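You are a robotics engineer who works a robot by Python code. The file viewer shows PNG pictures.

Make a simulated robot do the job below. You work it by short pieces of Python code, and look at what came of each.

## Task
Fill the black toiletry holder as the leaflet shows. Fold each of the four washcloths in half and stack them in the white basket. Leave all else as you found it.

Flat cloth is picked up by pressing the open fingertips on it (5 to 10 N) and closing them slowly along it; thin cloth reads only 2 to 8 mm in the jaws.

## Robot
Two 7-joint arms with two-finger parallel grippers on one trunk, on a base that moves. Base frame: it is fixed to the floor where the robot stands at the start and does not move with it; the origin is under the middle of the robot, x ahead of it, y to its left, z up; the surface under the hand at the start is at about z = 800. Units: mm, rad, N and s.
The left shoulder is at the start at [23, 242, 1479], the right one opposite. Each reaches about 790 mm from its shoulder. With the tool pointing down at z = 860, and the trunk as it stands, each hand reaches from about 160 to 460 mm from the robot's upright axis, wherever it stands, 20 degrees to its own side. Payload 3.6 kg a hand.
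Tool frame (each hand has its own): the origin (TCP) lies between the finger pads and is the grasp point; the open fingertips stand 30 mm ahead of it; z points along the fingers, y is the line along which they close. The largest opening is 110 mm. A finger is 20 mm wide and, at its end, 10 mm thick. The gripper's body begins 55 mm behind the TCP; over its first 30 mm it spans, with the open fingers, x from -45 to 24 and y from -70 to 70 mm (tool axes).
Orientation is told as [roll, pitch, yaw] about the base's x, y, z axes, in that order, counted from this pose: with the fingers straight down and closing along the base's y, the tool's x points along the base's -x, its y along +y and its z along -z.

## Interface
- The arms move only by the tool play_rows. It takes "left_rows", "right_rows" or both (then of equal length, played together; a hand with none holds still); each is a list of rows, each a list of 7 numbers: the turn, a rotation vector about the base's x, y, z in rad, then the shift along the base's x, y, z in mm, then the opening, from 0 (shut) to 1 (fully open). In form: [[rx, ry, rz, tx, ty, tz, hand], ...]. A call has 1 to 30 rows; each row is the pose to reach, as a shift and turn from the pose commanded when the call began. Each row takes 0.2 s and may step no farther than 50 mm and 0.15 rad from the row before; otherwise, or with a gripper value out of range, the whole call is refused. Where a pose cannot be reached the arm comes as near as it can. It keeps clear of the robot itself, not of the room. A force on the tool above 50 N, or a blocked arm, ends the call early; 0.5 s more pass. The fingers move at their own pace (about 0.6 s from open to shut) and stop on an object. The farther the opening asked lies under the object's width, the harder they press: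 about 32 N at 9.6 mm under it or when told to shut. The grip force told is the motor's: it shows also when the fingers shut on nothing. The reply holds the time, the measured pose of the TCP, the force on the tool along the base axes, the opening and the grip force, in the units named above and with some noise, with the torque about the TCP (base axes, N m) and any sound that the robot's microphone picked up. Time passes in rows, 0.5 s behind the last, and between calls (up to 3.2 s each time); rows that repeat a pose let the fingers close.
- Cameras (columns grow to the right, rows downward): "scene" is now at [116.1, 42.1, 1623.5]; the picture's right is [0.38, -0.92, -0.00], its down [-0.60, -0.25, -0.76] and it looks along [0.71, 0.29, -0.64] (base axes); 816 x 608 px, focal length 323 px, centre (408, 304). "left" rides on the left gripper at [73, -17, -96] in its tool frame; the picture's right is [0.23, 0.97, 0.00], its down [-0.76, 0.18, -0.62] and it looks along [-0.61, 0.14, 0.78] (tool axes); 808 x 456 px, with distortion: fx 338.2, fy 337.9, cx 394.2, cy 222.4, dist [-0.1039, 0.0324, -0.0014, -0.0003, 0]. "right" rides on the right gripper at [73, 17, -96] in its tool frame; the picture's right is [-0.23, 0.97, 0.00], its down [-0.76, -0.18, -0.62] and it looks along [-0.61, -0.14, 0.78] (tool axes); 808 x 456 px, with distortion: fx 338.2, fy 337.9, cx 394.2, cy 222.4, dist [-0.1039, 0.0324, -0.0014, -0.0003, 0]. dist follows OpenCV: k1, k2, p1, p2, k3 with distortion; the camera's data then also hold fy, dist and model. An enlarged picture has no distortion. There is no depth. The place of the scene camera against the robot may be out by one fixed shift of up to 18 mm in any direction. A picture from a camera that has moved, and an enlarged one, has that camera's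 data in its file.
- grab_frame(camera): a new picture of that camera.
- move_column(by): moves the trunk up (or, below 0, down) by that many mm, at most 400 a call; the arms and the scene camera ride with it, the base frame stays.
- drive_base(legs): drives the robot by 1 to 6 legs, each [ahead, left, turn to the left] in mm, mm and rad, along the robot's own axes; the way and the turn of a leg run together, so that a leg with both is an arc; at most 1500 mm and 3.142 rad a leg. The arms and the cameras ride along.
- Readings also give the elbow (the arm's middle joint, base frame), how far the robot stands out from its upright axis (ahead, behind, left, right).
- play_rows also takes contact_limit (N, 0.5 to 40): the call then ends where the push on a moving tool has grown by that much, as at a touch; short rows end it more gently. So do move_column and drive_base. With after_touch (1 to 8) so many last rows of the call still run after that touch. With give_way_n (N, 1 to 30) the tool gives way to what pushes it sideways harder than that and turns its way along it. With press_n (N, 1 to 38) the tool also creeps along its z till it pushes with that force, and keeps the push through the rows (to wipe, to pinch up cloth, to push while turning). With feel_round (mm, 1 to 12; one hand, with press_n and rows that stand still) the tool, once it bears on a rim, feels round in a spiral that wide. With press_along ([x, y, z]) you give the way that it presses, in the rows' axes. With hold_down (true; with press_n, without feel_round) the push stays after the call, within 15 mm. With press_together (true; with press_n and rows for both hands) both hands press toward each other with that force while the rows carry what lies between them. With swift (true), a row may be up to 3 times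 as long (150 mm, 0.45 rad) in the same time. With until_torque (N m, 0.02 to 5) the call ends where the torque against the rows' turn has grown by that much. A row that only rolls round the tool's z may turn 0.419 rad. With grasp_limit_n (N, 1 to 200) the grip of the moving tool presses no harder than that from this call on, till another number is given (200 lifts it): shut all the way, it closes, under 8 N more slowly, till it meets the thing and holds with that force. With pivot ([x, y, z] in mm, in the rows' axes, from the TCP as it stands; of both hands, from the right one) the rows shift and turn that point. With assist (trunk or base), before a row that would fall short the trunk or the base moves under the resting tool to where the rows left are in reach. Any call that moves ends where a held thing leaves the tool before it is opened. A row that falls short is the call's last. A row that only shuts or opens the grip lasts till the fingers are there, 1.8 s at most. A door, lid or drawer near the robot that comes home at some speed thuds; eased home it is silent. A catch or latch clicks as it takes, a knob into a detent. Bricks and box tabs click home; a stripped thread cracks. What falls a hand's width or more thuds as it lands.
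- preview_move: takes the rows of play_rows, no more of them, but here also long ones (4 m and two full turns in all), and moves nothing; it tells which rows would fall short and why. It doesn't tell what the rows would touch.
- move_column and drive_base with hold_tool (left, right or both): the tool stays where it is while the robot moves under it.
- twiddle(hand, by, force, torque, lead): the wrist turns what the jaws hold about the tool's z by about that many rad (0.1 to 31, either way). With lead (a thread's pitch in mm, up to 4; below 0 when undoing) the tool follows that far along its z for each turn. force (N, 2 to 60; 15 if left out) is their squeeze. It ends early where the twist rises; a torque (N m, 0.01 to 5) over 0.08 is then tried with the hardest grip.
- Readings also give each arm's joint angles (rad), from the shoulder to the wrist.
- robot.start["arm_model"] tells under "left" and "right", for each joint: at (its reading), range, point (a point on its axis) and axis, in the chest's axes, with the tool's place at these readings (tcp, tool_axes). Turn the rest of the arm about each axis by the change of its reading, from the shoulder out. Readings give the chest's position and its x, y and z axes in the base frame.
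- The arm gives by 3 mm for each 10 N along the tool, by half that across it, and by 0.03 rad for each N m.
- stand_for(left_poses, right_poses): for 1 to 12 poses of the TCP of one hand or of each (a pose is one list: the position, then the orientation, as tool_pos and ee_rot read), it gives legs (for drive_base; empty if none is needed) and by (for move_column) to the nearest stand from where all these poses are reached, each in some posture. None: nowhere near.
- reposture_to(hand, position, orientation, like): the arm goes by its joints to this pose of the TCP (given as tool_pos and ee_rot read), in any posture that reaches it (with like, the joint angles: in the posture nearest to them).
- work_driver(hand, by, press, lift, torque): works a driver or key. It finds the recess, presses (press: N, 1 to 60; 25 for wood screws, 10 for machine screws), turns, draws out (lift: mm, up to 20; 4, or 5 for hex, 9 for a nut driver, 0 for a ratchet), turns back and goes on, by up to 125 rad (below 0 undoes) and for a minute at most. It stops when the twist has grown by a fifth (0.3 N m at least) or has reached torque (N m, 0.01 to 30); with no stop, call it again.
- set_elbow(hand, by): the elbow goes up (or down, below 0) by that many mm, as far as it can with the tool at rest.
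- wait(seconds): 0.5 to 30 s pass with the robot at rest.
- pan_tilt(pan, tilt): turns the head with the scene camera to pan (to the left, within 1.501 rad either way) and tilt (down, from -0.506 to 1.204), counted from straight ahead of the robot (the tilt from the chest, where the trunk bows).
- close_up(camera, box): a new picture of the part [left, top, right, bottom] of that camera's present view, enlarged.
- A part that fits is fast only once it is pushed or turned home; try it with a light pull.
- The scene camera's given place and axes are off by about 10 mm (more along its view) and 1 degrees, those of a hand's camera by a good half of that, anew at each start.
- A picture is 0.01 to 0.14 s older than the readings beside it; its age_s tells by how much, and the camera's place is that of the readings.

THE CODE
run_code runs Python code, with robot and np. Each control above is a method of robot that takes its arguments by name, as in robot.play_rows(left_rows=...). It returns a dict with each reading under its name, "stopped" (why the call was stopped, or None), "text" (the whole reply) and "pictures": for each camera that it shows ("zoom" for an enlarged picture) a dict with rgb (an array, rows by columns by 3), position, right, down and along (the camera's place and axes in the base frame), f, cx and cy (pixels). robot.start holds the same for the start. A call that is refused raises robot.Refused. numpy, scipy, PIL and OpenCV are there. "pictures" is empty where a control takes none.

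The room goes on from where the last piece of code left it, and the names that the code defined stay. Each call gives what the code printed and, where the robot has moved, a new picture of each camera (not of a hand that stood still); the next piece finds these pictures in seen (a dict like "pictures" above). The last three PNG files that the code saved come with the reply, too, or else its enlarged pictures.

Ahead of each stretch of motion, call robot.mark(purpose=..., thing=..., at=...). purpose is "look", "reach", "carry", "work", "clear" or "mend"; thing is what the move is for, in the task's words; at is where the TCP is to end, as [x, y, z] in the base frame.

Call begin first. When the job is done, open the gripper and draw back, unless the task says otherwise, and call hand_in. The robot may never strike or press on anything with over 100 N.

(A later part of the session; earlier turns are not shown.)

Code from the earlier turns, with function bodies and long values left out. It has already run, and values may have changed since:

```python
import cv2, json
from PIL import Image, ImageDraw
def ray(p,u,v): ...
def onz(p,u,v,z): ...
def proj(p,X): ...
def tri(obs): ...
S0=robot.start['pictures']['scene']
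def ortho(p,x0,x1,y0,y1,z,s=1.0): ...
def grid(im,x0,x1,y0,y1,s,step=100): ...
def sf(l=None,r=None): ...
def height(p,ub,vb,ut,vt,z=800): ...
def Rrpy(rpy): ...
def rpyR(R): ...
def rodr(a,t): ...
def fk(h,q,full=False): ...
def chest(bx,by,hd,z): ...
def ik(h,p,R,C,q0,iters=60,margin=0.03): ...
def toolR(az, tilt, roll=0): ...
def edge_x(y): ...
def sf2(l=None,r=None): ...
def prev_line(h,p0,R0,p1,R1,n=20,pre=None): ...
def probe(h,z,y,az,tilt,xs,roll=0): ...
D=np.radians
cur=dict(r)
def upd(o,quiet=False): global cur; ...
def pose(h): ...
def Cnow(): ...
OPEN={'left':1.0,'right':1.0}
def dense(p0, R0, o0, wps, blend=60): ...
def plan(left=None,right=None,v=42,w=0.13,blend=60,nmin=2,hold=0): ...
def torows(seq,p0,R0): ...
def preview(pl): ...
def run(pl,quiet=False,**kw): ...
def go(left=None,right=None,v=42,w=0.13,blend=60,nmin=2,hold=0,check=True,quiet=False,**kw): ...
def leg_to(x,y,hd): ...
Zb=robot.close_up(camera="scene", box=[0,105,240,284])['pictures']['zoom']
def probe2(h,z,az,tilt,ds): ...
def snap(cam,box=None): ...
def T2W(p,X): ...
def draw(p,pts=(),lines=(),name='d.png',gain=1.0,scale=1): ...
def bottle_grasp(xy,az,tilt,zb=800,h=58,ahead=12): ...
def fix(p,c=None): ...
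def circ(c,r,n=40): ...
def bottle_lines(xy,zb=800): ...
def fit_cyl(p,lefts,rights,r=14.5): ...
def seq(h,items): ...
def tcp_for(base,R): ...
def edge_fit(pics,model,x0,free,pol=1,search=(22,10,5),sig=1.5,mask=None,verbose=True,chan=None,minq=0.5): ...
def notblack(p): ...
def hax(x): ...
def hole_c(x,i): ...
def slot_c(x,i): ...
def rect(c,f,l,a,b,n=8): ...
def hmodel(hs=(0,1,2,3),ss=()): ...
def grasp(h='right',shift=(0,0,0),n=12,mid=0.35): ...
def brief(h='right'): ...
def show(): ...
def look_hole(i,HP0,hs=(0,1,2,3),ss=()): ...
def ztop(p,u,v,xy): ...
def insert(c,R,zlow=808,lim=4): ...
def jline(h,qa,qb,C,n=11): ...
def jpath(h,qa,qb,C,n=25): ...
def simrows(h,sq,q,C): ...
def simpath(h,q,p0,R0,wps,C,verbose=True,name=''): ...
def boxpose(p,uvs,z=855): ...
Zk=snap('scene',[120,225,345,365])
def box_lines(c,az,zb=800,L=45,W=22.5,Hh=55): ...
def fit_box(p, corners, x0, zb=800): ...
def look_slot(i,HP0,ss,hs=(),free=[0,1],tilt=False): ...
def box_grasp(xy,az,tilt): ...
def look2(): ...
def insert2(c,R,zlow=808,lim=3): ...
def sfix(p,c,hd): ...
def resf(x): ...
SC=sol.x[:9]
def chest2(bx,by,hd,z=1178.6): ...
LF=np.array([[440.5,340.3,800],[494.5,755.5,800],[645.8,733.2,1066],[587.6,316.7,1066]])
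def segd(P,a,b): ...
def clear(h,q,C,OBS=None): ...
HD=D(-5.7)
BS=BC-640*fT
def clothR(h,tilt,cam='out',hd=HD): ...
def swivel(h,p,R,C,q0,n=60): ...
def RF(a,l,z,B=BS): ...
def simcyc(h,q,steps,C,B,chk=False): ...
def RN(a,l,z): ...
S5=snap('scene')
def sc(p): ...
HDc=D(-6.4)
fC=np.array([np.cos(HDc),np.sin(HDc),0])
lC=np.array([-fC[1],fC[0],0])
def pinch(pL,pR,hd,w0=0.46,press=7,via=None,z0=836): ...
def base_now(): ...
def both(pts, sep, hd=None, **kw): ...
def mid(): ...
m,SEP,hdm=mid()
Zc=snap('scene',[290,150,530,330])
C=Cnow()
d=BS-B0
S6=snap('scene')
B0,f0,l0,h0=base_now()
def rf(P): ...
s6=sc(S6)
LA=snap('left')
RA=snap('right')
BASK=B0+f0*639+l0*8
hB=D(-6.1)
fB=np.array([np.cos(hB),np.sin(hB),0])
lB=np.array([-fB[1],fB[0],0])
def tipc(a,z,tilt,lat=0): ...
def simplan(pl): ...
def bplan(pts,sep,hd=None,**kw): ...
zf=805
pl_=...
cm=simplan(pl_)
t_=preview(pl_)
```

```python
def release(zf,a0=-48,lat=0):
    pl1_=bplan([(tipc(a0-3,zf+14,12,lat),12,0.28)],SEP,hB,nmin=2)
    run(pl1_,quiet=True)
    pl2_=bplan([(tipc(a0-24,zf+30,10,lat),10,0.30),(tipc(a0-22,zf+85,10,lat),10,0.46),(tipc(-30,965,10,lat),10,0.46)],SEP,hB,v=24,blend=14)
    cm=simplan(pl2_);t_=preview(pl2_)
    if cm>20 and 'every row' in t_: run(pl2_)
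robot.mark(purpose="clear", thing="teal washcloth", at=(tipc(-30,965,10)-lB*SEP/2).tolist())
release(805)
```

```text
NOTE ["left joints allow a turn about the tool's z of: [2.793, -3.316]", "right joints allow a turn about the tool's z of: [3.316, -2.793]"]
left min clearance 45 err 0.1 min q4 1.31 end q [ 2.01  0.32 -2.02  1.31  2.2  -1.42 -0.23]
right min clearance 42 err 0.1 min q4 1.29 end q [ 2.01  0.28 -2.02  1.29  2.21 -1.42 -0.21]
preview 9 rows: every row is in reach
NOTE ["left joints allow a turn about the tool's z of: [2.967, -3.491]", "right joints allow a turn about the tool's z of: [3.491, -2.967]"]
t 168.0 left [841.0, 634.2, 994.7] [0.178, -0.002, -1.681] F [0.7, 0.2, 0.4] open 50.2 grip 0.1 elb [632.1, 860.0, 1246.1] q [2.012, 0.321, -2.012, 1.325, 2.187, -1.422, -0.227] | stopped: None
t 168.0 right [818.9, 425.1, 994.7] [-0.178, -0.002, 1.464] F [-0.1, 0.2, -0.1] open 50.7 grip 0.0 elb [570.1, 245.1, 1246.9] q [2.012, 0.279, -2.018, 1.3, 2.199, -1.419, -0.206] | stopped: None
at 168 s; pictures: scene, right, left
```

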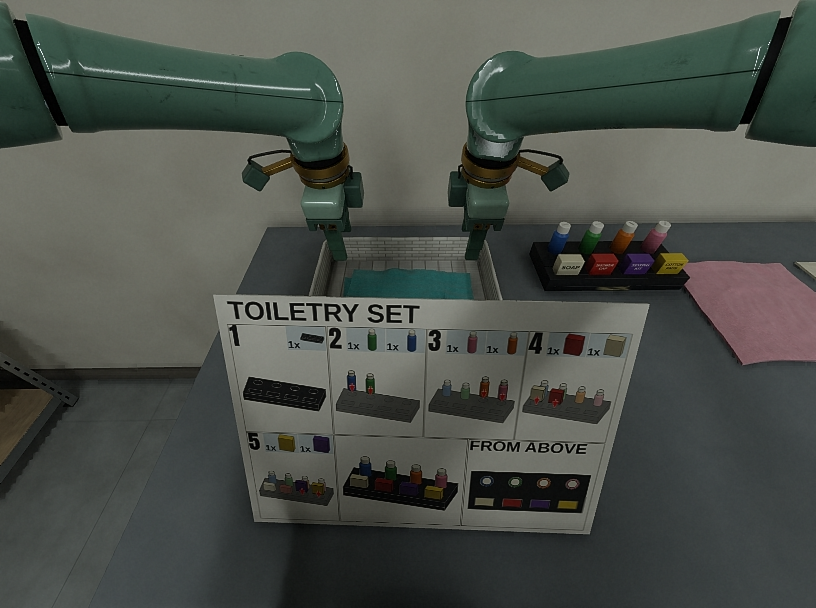

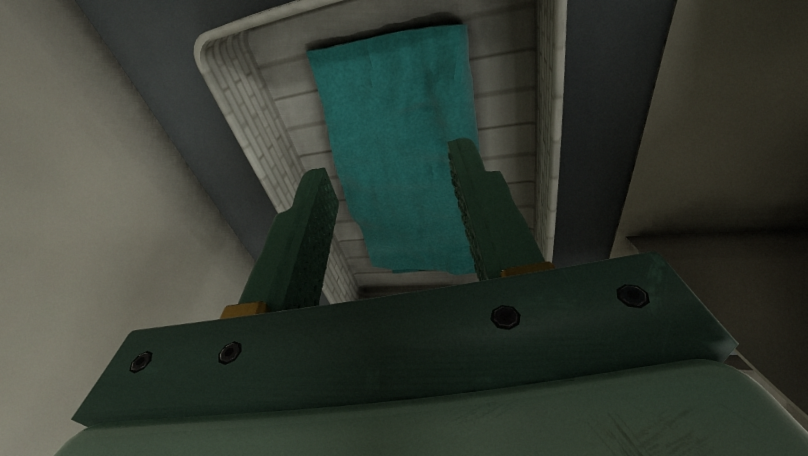

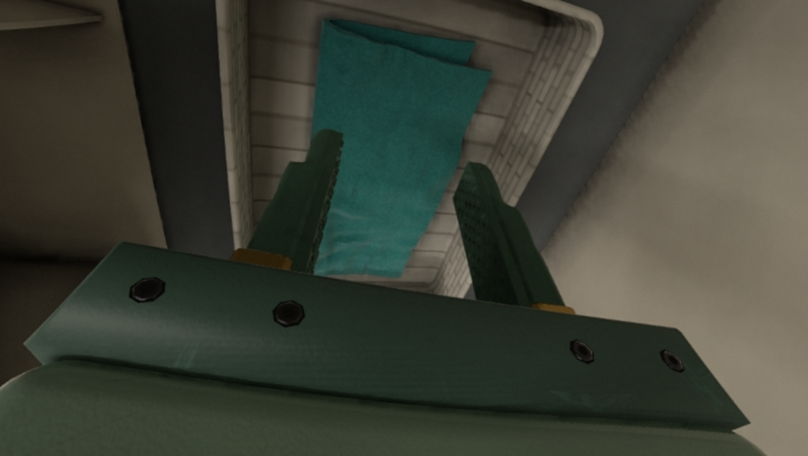

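```python
def bf(P): P=np.atleast_2d(P)-BASK;return np.stack([P@fB,P@lB,P[:,2]],1).round()
def orthoB(p,z,s=2):
    a=np.arange(130,-130,-1/s);l=np.arange(190,-190,-1/s);A,L=np.meshgrid(a,l,indexing='ij')
    X=BASK+A[...,None]*fB+L[...,None]*lB+[0,0,z]
    uv=proj(p,X.reshape(-1,3)).reshape(A.shape+(2,)).astype(np.float32)
    im=cv2.remap(np.ascontiguousarray(p['rgb']),uv[...,0],uv[...,1],cv2.INTER_CUBIC)
    return np.clip(255*(im/255.)**(1/1.5),0,255).astype(np.uint8)
def basket_view(z,name='o.png'):
    global LA,RA
    LA=snap('left');RA=snap('right')
    a=orthoB(fix(LA),z);b=orthoB(fix(RA),z);w=a.shape[1]//2
    grid(np.concatenate([a[:,:w],b[:,w:]],1),-130,130,-190,190,2,50).save(name)
basket_view(812)
print(bf([onz(fix(LA),u,v,z) for u,v,z in[(475,42,809),(492,70,813),(323,19,815)]]),bf([onz(fix(RA),u,v,z) for u,v,z in[(307,52,813),(467,24,815)]]))
ZL=snap('left',[280,0,520,135]);draw(ZL,gain=1.6,name='a.png')
```

```text
[[ 54. 138. 809.]
 [ 75. 121. 813.]
 [-64. 132. 815.]] [[  61. -138.  813.]
 [ -64. -133.  815.]]
at 168 s; pictures: o.png, a.png
```

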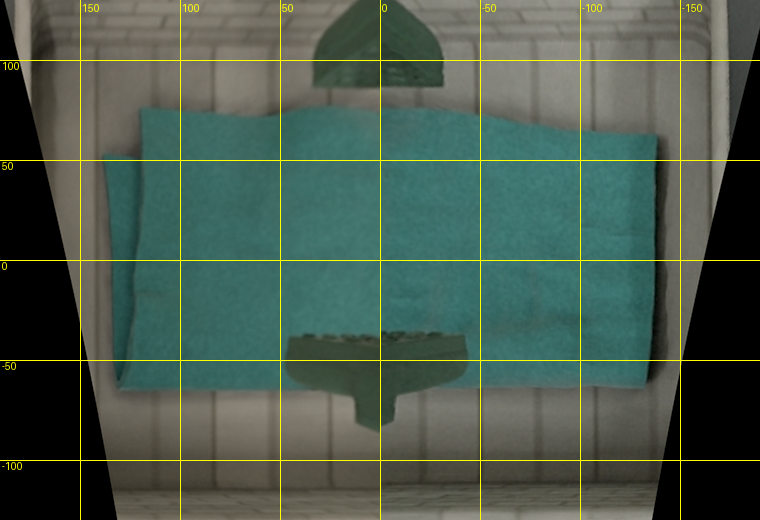

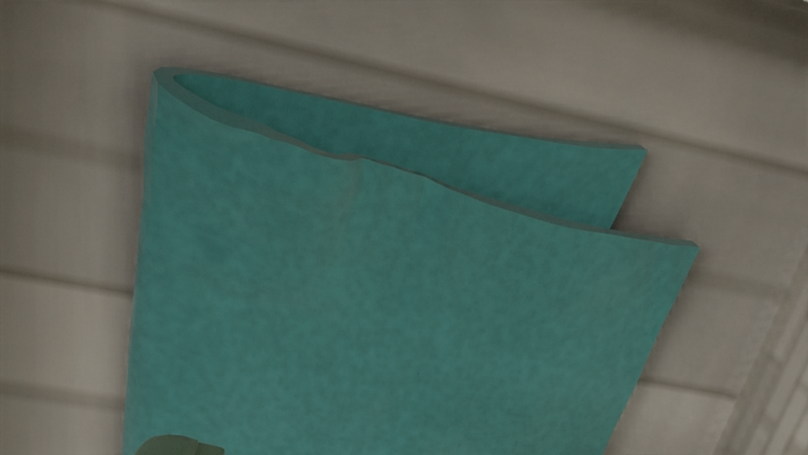

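```python
def cam_at(h,ref,pos,rpy):
    t0,R0_=ref['tool'];R=Rrpy(rpy);M=R@R0_.T;q=dict(ref)
    q['position']=np.array(pos)+M@(np.array(ref['position'])-t0)
    for k in('right','down','along'): q[k]=M@np.array(ref[k])
    q['tool']=(np.array(pos),R);return q
Lp=fix(cam_at('left',LA,[476.7,80.7,833.8],[-0.004,-0.005,-1.67]));Rp=fix(cam_at('right',RA,[456.8,-128.9,833.4],[0.003,-0.002,1.464]))
for nm,p,uvs in(('left far,near',Lp,[(680,182),(100,27)]),('right far,near',Rp,[(146,189),(660,87)])):
    print(nm,[((onz(p,u,v,804)-p['tool'][0])@np.array([fC,lC]).T).round(1) for u,v in uvs])
for tl in (0,5):
    Rl=clothR('left',D(tl),hd=hB)
    pl_=plan(left=[(tipc(-44,860,tl,108),Rl,0.0),(tipc(-44,814,tl,108),Rl,0.0),(tipc(-66,814,tl,110),Rl,0.0)],v=24,blend=5)
    simplan(pl_)
```

```text
left far,near [array([124.9,  25. ]), array([-114.1,   29.2])]
right far,near [array([110.6, -20. ]), array([-108.4,  -16.4])]
left min clearance 42 err 0.1 min q4 1.04 end q [ 1.72  0.27 -2.07  1.19  2.13 -1.31 -0.33]
left min clearance 47 err 0.1 min q4 1.17 end q [ 1.75  0.3  -2.09  1.3   1.99 -1.21 -0.24]
at 168 s; pictures: none, as the robot has not moved
```

```python
Rl=clothR('left',D(4),hd=hB);ACTIVE=['left']
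robot.mark(purpose="work", thing="teal washcloth", at=tipc(-56,812,4,106).tolist())
go(left=[(tipc(-36,860,4,104),Rl,0.0),(tipc(-36,818,4,104),Rl,0.0)],v=26,blend=10)
d=-fB*19+lB*4
rows=[[0,0,0,0,0,0,0]]*4+[[0,0,0,*map(float,d*s),0] for s in np.linspace(0,1,6)[1:]]
o=upd(robot.play_rows(left_rows=rows,press_n=2.5))
print(bf(pose('left')[0]))
LA=snap('left');grid(orthoB(fix(LA),812),-130,130,-190,190,2,50).save('o.png')
```

```text
preview 8 rows: every row is in reach
NOTE ["left joints allow a turn about the tool's z of: [2.618, -3.491]"]
t 170.0 left [837.7, 633.7, 848.3] [0.068, 0.001, -1.681] F [0.8, 0.2, 0.2] open 0.0 grip 25.3 elb [643.0, 830.0, 1153.2] q [1.71, 0.225, -2.044, 1.093, 2.089, -1.29, -0.368] | stopped: None
t 172.1 left [820.1, 638.6, 843.1] [0.069, 0.0, -1.681] F [1.4, -0.1, 2.0] open 0.0 grip 24.8 elb [641.9, 844.1, 1157.0] q [1.724, 0.272, -2.065, 1.213, 2.037, -1.253, -0.3] | stopped: None
[[-57. 107. 843.]]
at 172 s; pictures: scene, left, o.png
```

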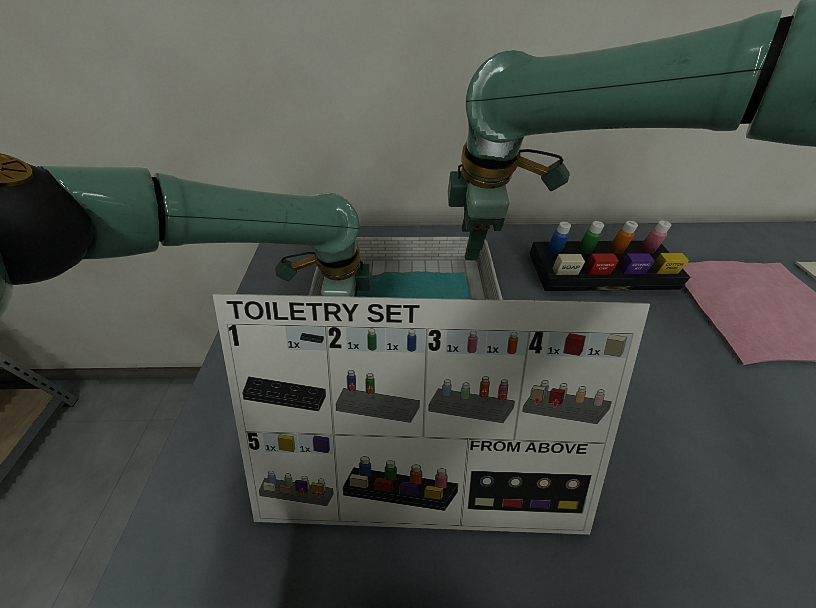

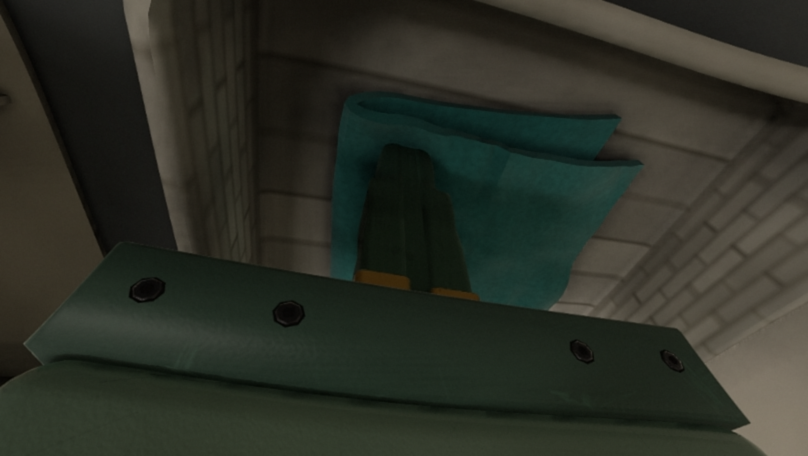

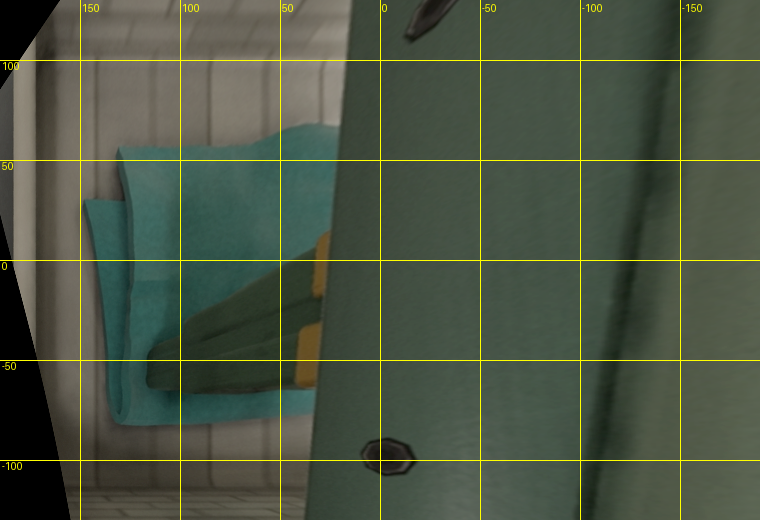

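```python
ACTIVE=['left','right']
t,R=pose('left');Rl=clothR('left',D(10),hd=hB)
robot.mark(purpose="clear", thing="teal washcloth", at=(tipc(-30,965,10)+lB*SEP/2).tolist())
pl_=plan(left=[(t+[0,0,40],R,0.0),(tipc(-30,965,10)+lB*SEP/2,Rl,0.36)],v=30,blend=20);simplan(pl_);run(pl_,quiet=True)
basket_view(812)
Ptan=np.array([onz(sfix(S5,SC,-.118),u,v,804) for u,v in[(508,371),(659,369),(775,564),(555,570)]]);print(Ptan,Ptan.mean(0))
Bn=Ptan.mean(0)-335*fC;Bn[2]=0
C=Cnow();d=Bn-base_now()[0]
print('clear',[min(round(clear(h,cur[h+'_joint angles'],(C[0]+d*s,C[1]))) for s in np.linspace(0,1,40)) for h in('left','right')])
robot.mark(purpose="reach", thing="tan washcloth", at=[float(x) for x in Ptan.mean(0)-lC*105+[0,0,30]])
o=upd(robot.drive_base(legs=[leg_to(Bn[0],Bn[1],HDc)]));print(cur['robot x, y, heading'])
S7=snap('scene')
```

```text
left min clearance 51 err 0.1 min q4 1.22 end q [ 2.01  0.32 -2.    1.32  2.19 -1.44 -0.22]
NOTE ["left joints allow a turn about the tool's z of: [2.967, -3.491]"]
[[ 584.68 -216.68  804.  ]
 [ 557.76 -478.02  804.  ]
 [ 295.39 -448.61  804.  ]
 [ 320.33 -186.48  804.  ]] [ 439.54 -332.45  804.  ]
clear [94, 100]
t 179.3 left [717.1, -254.3, 993.6] [0.171, -0.003, -1.688] F [0.9, 0.2, 0.3] open 39.5 grip 0.0 elb [511.9, -24.9, 1242.2] q [2.0, 0.328, -1.991, 1.319, 2.185, -1.445, -0.216] | stopped: None
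t 179.3 right [691.2, -464.2, 994.7] [-0.178, -0.002, 1.449] F [-0.2, 0.0, 0.0] open 50.7 grip 0.1 elb [440.0, -640.9, 1247.1] q [2.018, 0.281, -2.018, 1.306, 2.199, -1.421, -0.202] | stopped: None
[104.4, -293.1, -0.115]
at 179 s; pictures: scene, right, left, o.png
```

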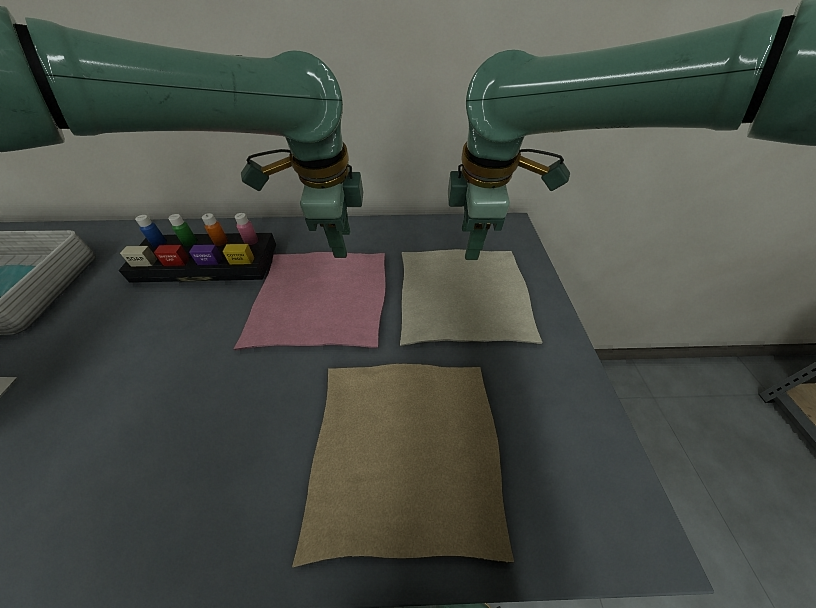

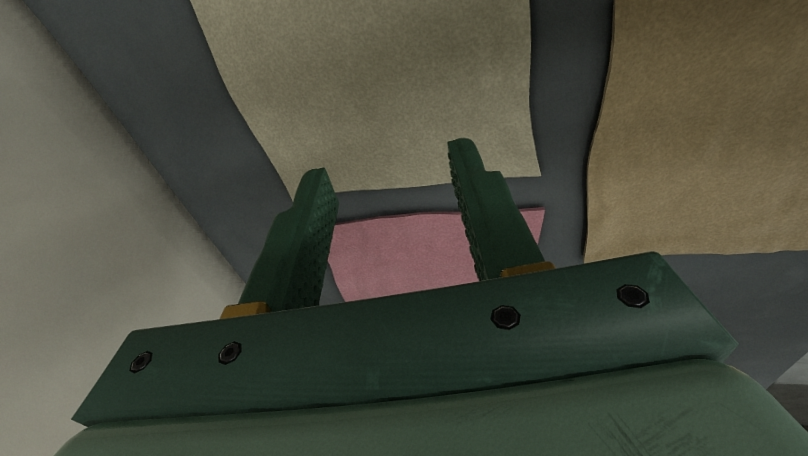

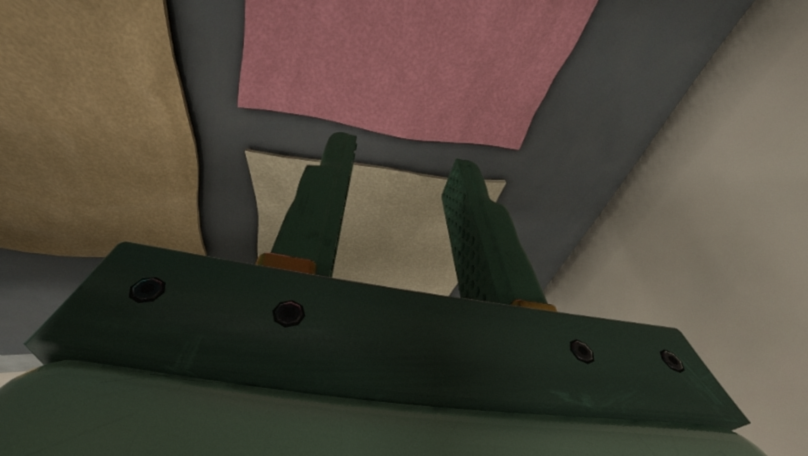

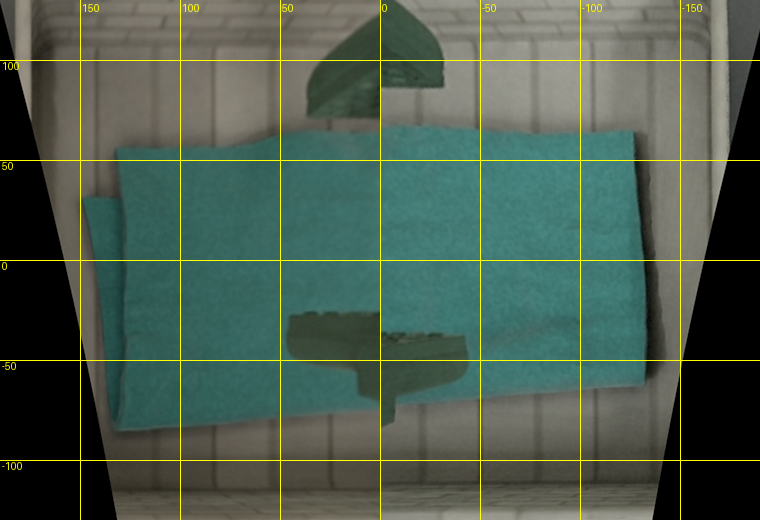

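```python
s7=sc(S7)
Ptan=np.array([onz(s7,u,v,804) for u,v in[(328,369),(481,367),(514,562),(292,568)]]);print(Ptan)
def pinch_pts(P,inset=27,bias=4):
    mL=(P[0]+P[3])/2;mR=(P[1]+P[2])/2;side=(P[0]-P[3]+P[1]-P[2]);d=mL-mR
    hd=(np.arctan2(side[1],side[0])+np.arctan2(d[1],d[0])-np.pi/2)/2
    f=np.array([np.cos(hd),np.sin(hd),0]);l=np.array([-f[1],f[0],0]);c=(mL+mR)/2+f*bias;w=np.linalg.norm(d)/2-inset
    return c+l*w,c-l*w,hd
pL,pR,hdc=pinch_pts(Ptan);pL=pL+[1.5,0.5,0];pR=pR+[1,-2,0];print(pL,pR,np.degrees(hdc))
def hover(pL,pR,hd,w0=0.36,z0=841,rise=55,v=38):
    RL=clothR('left',0,hd=hd);RR=clothR('right',0,hd=hd)
    a=np.array([pL[0],pL[1],z0]);b=np.array([pR[0],pR[1],z0])
    go(left=[(a+[0,0,rise],RL,w0),(a,RL,w0)],right=[(b+[0,0,rise],RR,w0),(b,RR,w0)],v=v,blend=35)
def corners(h,p,chroma,z=804,show=None):
    # the two corners of the cloth's side under this hand, from a top view of its colour mask
    t,R=p['tool'];hd=rpyR(R)[2]+(np.pi/2 if h=='left' else -np.pi/2);f=np.array([np.cos(hd),np.sin(hd),0]);l=np.array([-f[1],f[0],0])*(1 if h=='left' else -1)
    s=2;a=np.arange(170,-170,-1/s);o=np.arange(60,-40,-1/s);A,L=np.meshgrid(a,o,indexing='xy')
    X=np.array([t[0],t[1],z])+A[...,None]*f+L[...,None]*l
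    uv=proj(fix(p),X.reshape(-1,3)).reshape(A.shape+(2,)).astype(np.float32)
    im=cv2.remap(np.ascontiguousarray(p['rgb']),uv[...,0],uv[...,1],cv2.INTER_CUBIC)
    I=Image.fromarray(np.clip(255*(im/255.)**(1/1.8),0,255).astype(np.uint8));d=ImageDraw.Draw(I)
    for x in range(-160,161,10):
        d.line([((170-x)*s,0),((170-x)*s,14 if x%50 else 200)],fill=(255,255,0))
        if x%50==0:d.text(((170-x)*s+2,16),str(x),fill=(255,255,0))
    d.line([(0,60*s),(680,60*s)],fill=(255,255,0));d.text((2,185),h+' (far is left, outward is up)',fill=(255,255,255))
    return I
def both_corners(name='o.png',z=804):
    global LA,RA
    LA=snap('left');RA=snap('right');a=corners('left',LA,None,z);b=corners('right',RA,None,z)
    I=Image.new('RGB',(680,400));I.paste(a,(0,0));I.paste(b,(0,200));I.save(name)
def cpos(h,p,uvs,z=804):
    t,R=p['tool'];hd=rpyR(R)[2]+(np.pi/2 if h=='left' else -np.pi/2);f=np.array([np.cos(hd),np.sin(hd),0]);l=np.array([-f[1],f[0],0])
    out=np.array([(onz(fix(p),u,v,z)-t)@np.array([f,l]).T for u,v in uvs]);print(h,out.round(1).tolist(),'mid',out.mean(0).round(1));return out
hover(pL,pR,hdc)
both_corners()
```

```text
[[ 585.23 -213.32  804.  ]
 [ 558.34 -476.7   804.  ]
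 [ 295.78 -445.64  804.  ]
 [ 320.42 -184.43  804.  ]]
[ 456.46 -225.75  804.  ] [ 433.88 -436.64  804.  ] -6.047294969143972
preview 11 rows: every row is in reach
NOTE ["left joints allow a turn about the tool's z of: [3.491, -2.443]", "right joints allow a turn about the tool's z of: [2.443, -3.491]"]
t 182.6 left [456.2, -225.9, 841.3] [0.001, 0.0, -1.676] F [0.6, 0.1, 0.4] open 39.5 grip 0.0 elb [512.8, 8.1, 1191.9] q [1.855, 0.428, -2.236, 2.196, 1.607, -1.189, 0.583] | stopped: None
t 182.6 right [434.7, -436.4, 841.5] [0.0, -0.004, 1.466] F [0.0, 0.0, -0.2] open 38.7 grip 0.1 elb [436.0, -673.2, 1199.1] q [1.881, 0.375, -2.255, 2.166, 1.623, -1.141, 0.545] | stopped: None
at 183 s; pictures: scene, right, left, o.png
```

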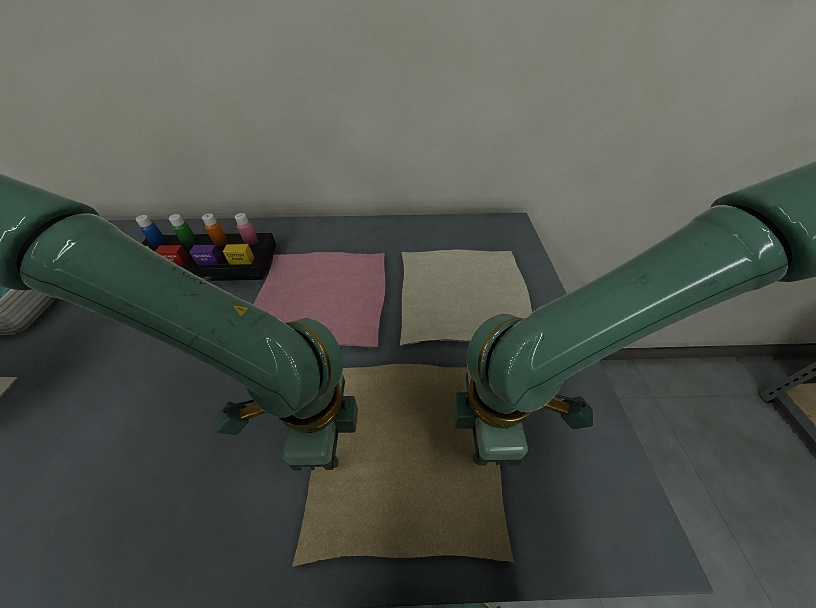

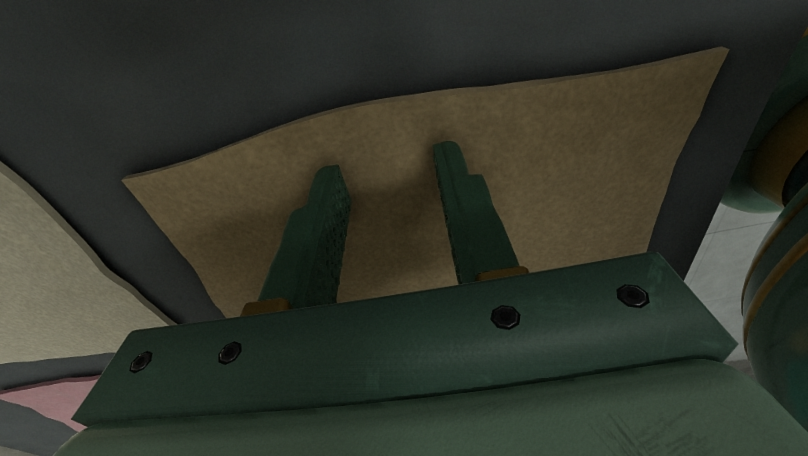

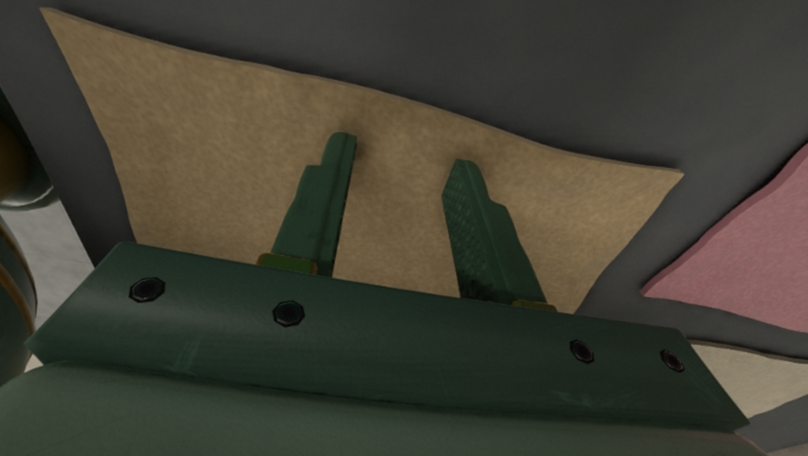

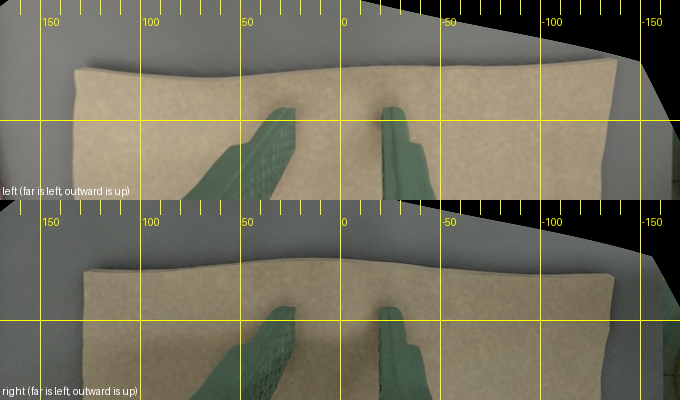

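```python
def press_close(dL=(0,0),dR=(0,0),w0=0.36,press=8,dz=-5,n=7):
    ops=[w0]*4+list(np.linspace(w0,0,n+1)[1:])+[0]
    rl=[[0,0,0,float(dL[0]),float(dL[1]),dz,float(o)] for o in ops];rr=[[0,0,0,float(dR[0]),float(dR[1]),dz,float(o)] for o in ops]
    o=upd(robot.play_rows(left_rows=rl,right_rows=rr,press_n=press));OPEN['left']=OPEN['right']=0.0
    print(cur['left_ft_torque'],cur['right_ft_torque'])
press_close(dL=(1.5,0))
both_corners()
```

```text
t 191.4 left [457.3, -226.2, 833.4] [0.004, -0.002, -1.672] F [1.2, -2.2, 6.5] open 6.8 grip 4.4 elb [514.0, 7.9, 1184.9] q [1.833, 0.428, -2.241, 2.176, 1.583, -1.182, 0.578] | stopped: None
t 191.4 right [434.2, -436.3, 833.0] [-0.005, -0.001, 1.464] F [-1.3, 1.6, 6.8] open 7.5 grip 4.3 elb [437.1, -671.1, 1192.1] q [1.859, 0.368, -2.262, 2.152, 1.595, -1.138, 0.557] | stopped: None
[-0.06, 0.09, 0.0] [0.06, 0.0, 0.01]
at 191 s; pictures: scene, right, left, o.png
```

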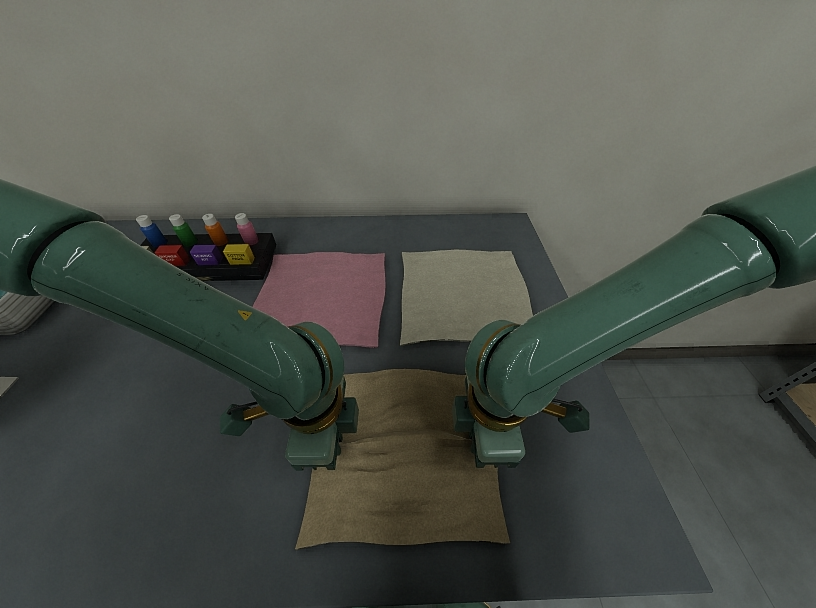

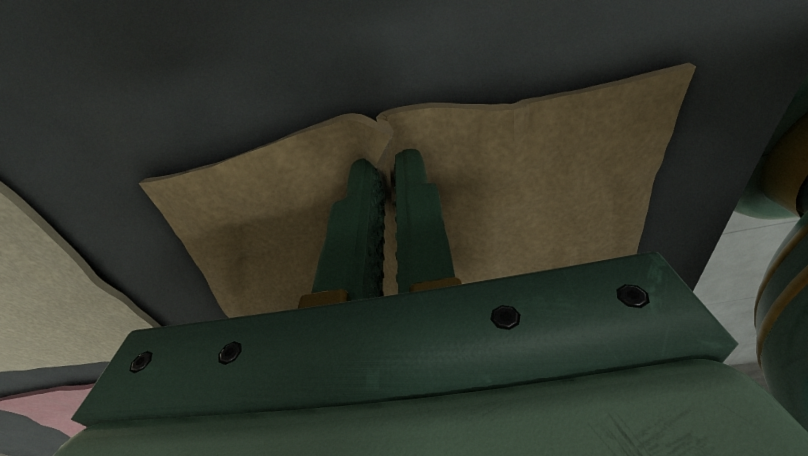

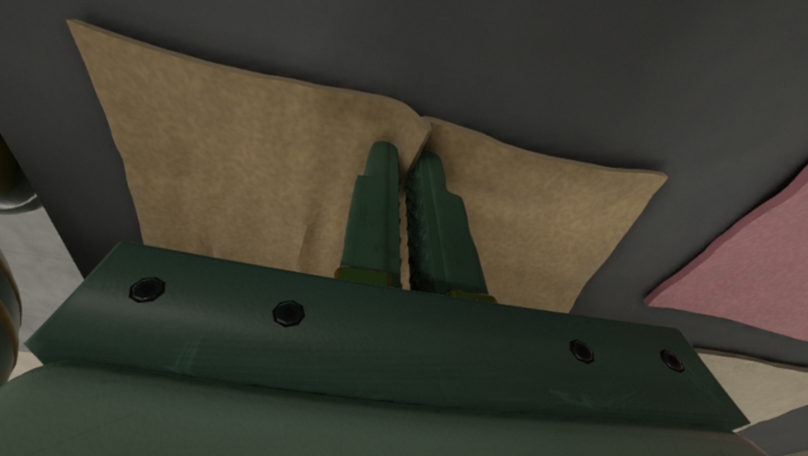

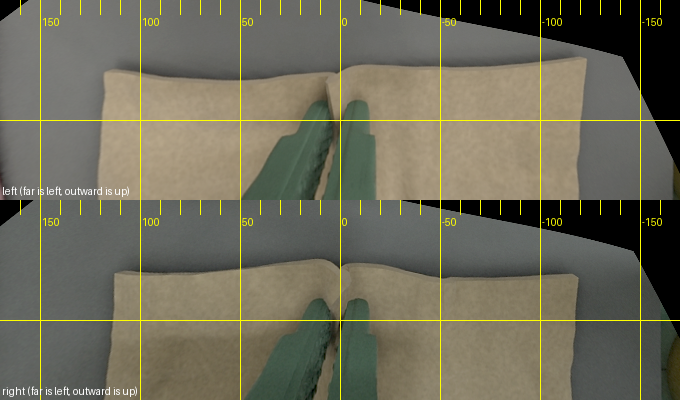

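```python
m,SEP,hdm=mid();SEP-=1.5;print(m,SEP,np.degrees(hdm))
B0,f0,l0,h0=base_now()
carry=B0+f0*630+[0,0,1040]
robot.mark(purpose="work", thing="tan washcloth", at=(carry-l0*SEP/2).tolist())
both([(m+[0,0,175],0,None,hdm),(carry,16,None,h0)],SEP,v=26,blend=60)
Zc=snap('scene',[290,150,530,330]);draw(Zc,gain=1.3,name='a.png')
```

```text
[ 445.75 -331.25  833.2 ] 209.86645902318563 -6.2743345570818025
preview 20 rows: every row is in reach
NOTE ["left joints allow a turn about the tool's z of: [2.967, -3.491]", "right joints allow a turn about the tool's z of: [3.491, -2.967]"]
t 195.9 left [742.1, -259.8, 1036.5] [0.274, 0.003, -1.689] F [0.7, -0.4, 0.4] open 3.9 grip 31.6 elb [509.0, -30.9, 1256.0] q [2.04, 0.309, -1.948, 1.258, 2.145, -1.468, -0.229] | stopped: None
t 195.9 right [718.4, -469.1, 1037.1] [-0.27, 0.0, 1.459] F [-0.3, 0.0, -0.1] open 3.9 grip 32.2 elb [438.1, -636.1, 1259.1] q [2.053, 0.269, -1.972, 1.227, 2.175, -1.449, -0.246] | stopped: None
at 197 s; pictures: scene, right, left, a.png
```

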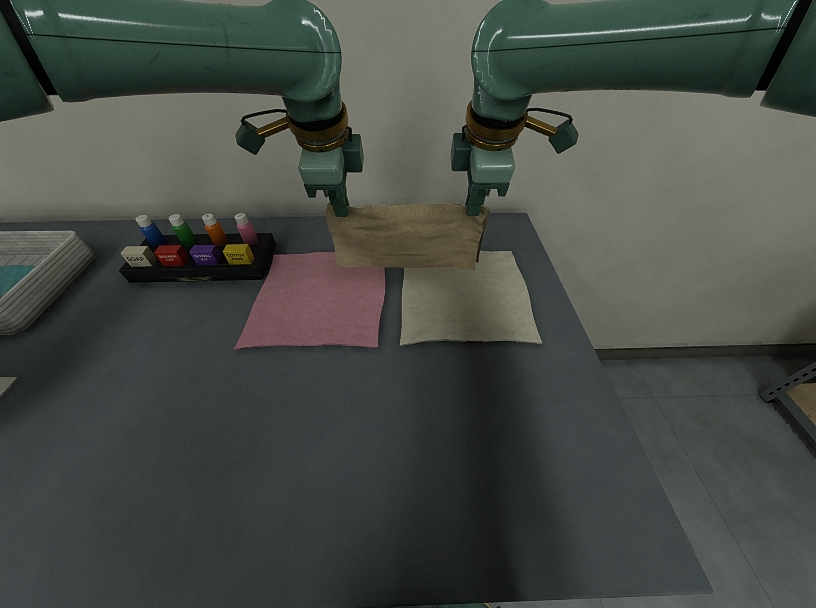

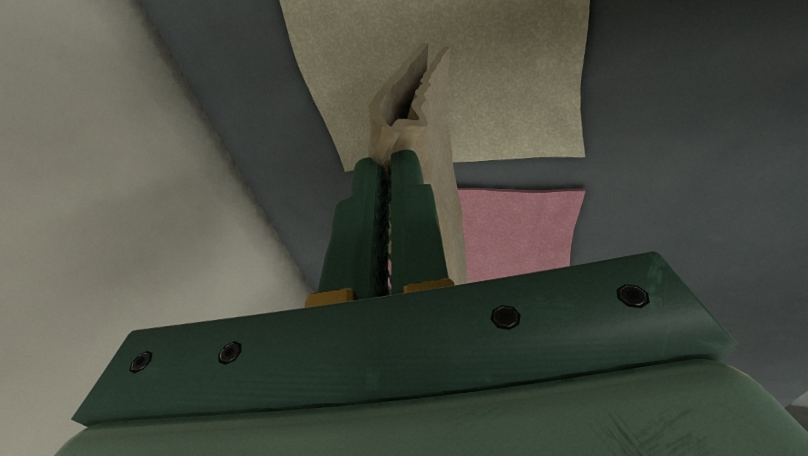

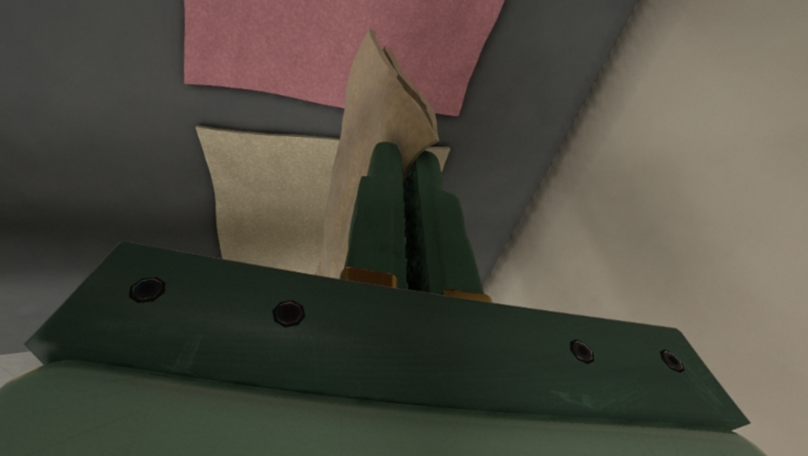

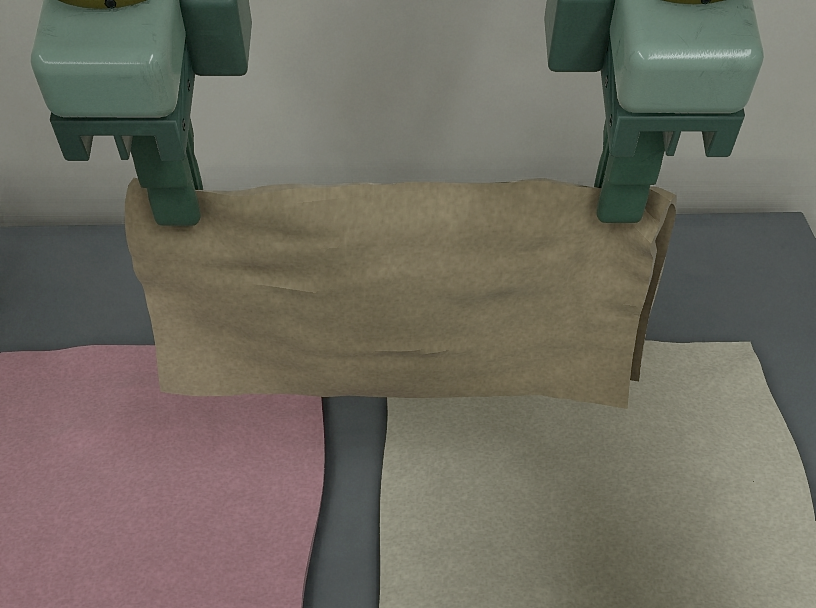

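```python
LA=snap('left');RA=snap('right')
print('bottom L',tri([(fix(LA),370,29),(sc(Zc),160,393)]),'bottom R',tri([(fix(RA),450,46),(sc(Zc),629,408)]),tri([(fix(RA),428,43),(sc(Zc),640,381)]))
BST=np.array([230,588.]);
def to_basket(thing):
    global B0,f0,l0,h0
    B0,f0,l0,h0=base_now();C=Cnow();d=np.r_[BST,0]-B0
    cl_=[min(round(clear(h,cur[h+'_joint angles'],(C[0]+d*s,C[1]))) for s in np.linspace(0,1,40)) for h in('left','right')];print('clear',cl_)
    assert min(cl_)>50
    robot.mark(purpose="carry", thing=thing, at=(tipc(-55,825,12)-lB*105).tolist())
    o=upd(robot.drive_base(legs=[leg_to(BST[0],BST[1],hB)]));print(cur['robot x, y, heading'])
    B0,f0,l0,h0=base_now()
to_basket("tan washcloth")
basket_view(812)
```

```text
bottom L (array([ 763.24, -233.72,  879.9 ]), [1.6, 1.6]) bottom R (array([ 710.66, -491.9 ,  890.19]), [1.4, 1.4]) (array([ 721.49, -499.27,  899.66]), [1.6, 1.6])
clear [118, 124]
t 202.7 left [881.4, 635.3, 1037.0] [0.274, 0.002, -1.695] F [0.5, 0.0, 0.2] open 3.9 grip 32.5 elb [650.0, 864.1, 1256.0] q [2.04, 0.307, -1.946, 1.257, 2.147, -1.47, -0.229] | stopped: None
t 202.7 right [856.2, 426.7, 1036.8] [-0.276, 0.002, 1.454] F [0.1, 0.1, 0.0] open 3.9 grip 31.8 elb [575.0, 259.1, 1260.1] q [2.053, 0.269, -1.974, 1.234, 2.166, -1.443, -0.241] | stopped: None
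[246.1, 597.2, -0.119]
at 204 s; pictures: scene, right, left, o.png
```

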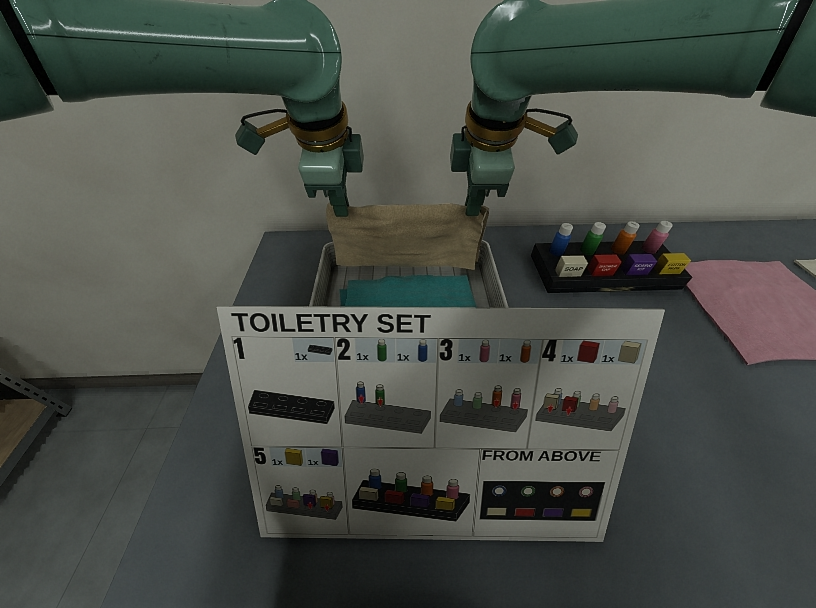

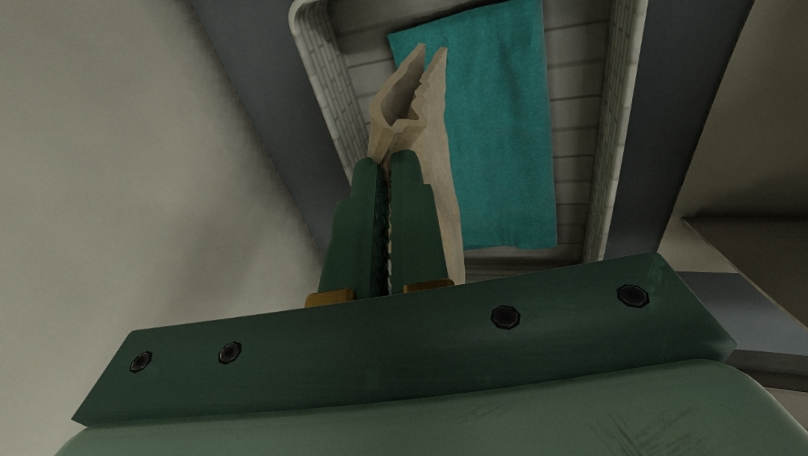

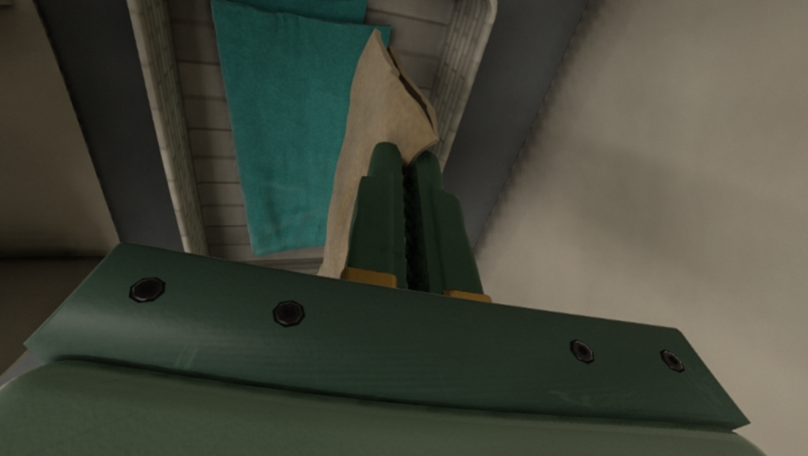

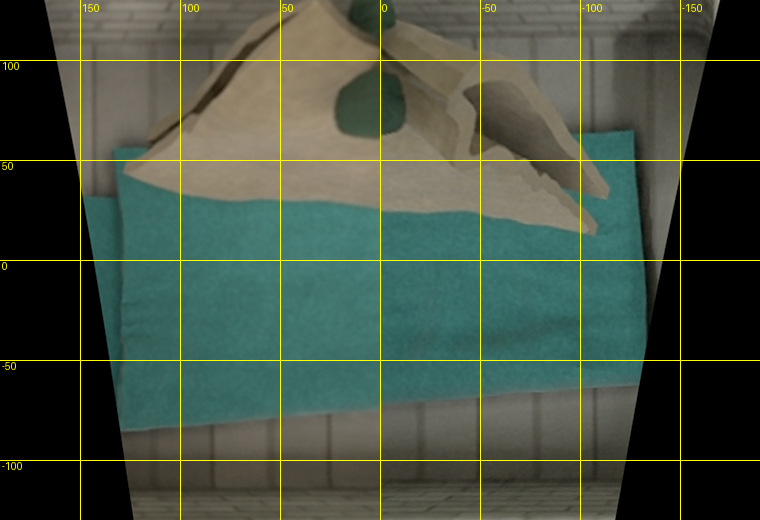

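```python
def lay(zf,Lh,a_fin=-56,drag=9,rot=3.0,lat=0,thing=''):
    hd=hB+D(rot);at=a_fin+Lh+drag
    pl_=bplan([(tipc(at,zf+Lh+34,23,lat),23,None),(tipc(at,zf+Lh,23,lat),23,None),(tipc((at+a_fin)/2-3,zf+Lh/2+7,18,lat),18,None),(tipc(a_fin,zf+14,12,lat),12,None)],SEP,hd,v=15,blend=16)
    cm=simplan(pl_);t_=preview(pl_)
    assert cm>25 and 'every row' in t_
    robot.mark(purpose="carry", thing=thing, at=pl_['right'][-1][0].tolist())
    return run(pl_)
def release(zf,a0=-56,lat=0,rot=3.0,thing='',wopen=0.36,back=17):
    hd=hB+D(rot)
    robot.mark(purpose="clear", thing=thing, at=(tipc(-30,965,10)-lB*SEP/2).tolist())
    run(bplan([(tipc(a0-2,zf+14,12,lat),12,0.24)],SEP,hd,nmin=2),quiet=True)
    pl2_=bplan([(tipc(a0-back,zf+30,10,lat),10,0.26,hd),(tipc(a0-back,zf+85,10,lat),10,wopen,hd),(tipc(-30,965,10,lat),10,wopen,hB)],SEP,v=24,blend=14)
    cm=simplan(pl2_);t_=preview(pl2_)
    assert cm>20 and 'every row' in t_
    return run(pl2_)
o=lay(813,117,thing="tan washcloth")
```

```text
left min clearance 52 err 0.2 min q4 1.07 end q [ 1.81  0.32 -2.12  1.49  1.78 -1.16  0.06]
right min clearance 45 err 0.1 min q4 0.97 end q [ 1.79  0.32 -2.11  1.42  1.82 -1.13 -0.17]
preview 20 rows: every row is in reach
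NOTE ["left joints allow a turn about the tool's z of: [2.967, -3.142]", "right joints allow a turn about the tool's z of: [3.316, -2.793]"]
t 208.0 left [808.6, 635.6, 856.4] [0.211, 0.002, -1.627] F [1.0, -0.2, 0.9] open 3.9 grip 32.5 elb [660.0, 869.0, 1180.0] q [1.803, 0.323, -2.11, 1.497, 1.778, -1.173, 0.063] | stopped: None
t 208.0 right [796.9, 426.8, 856.6] [-0.211, 0.004, 1.515] F [-0.1, -0.1, 0.5] open 3.9 grip 31.8 elb [581.8, 243.0, 1179.0] q [1.799, 0.312, -2.115, 1.431, 1.815, -1.126, -0.161] | stopped: None
at 208 s; pictures: scene, right, left
```

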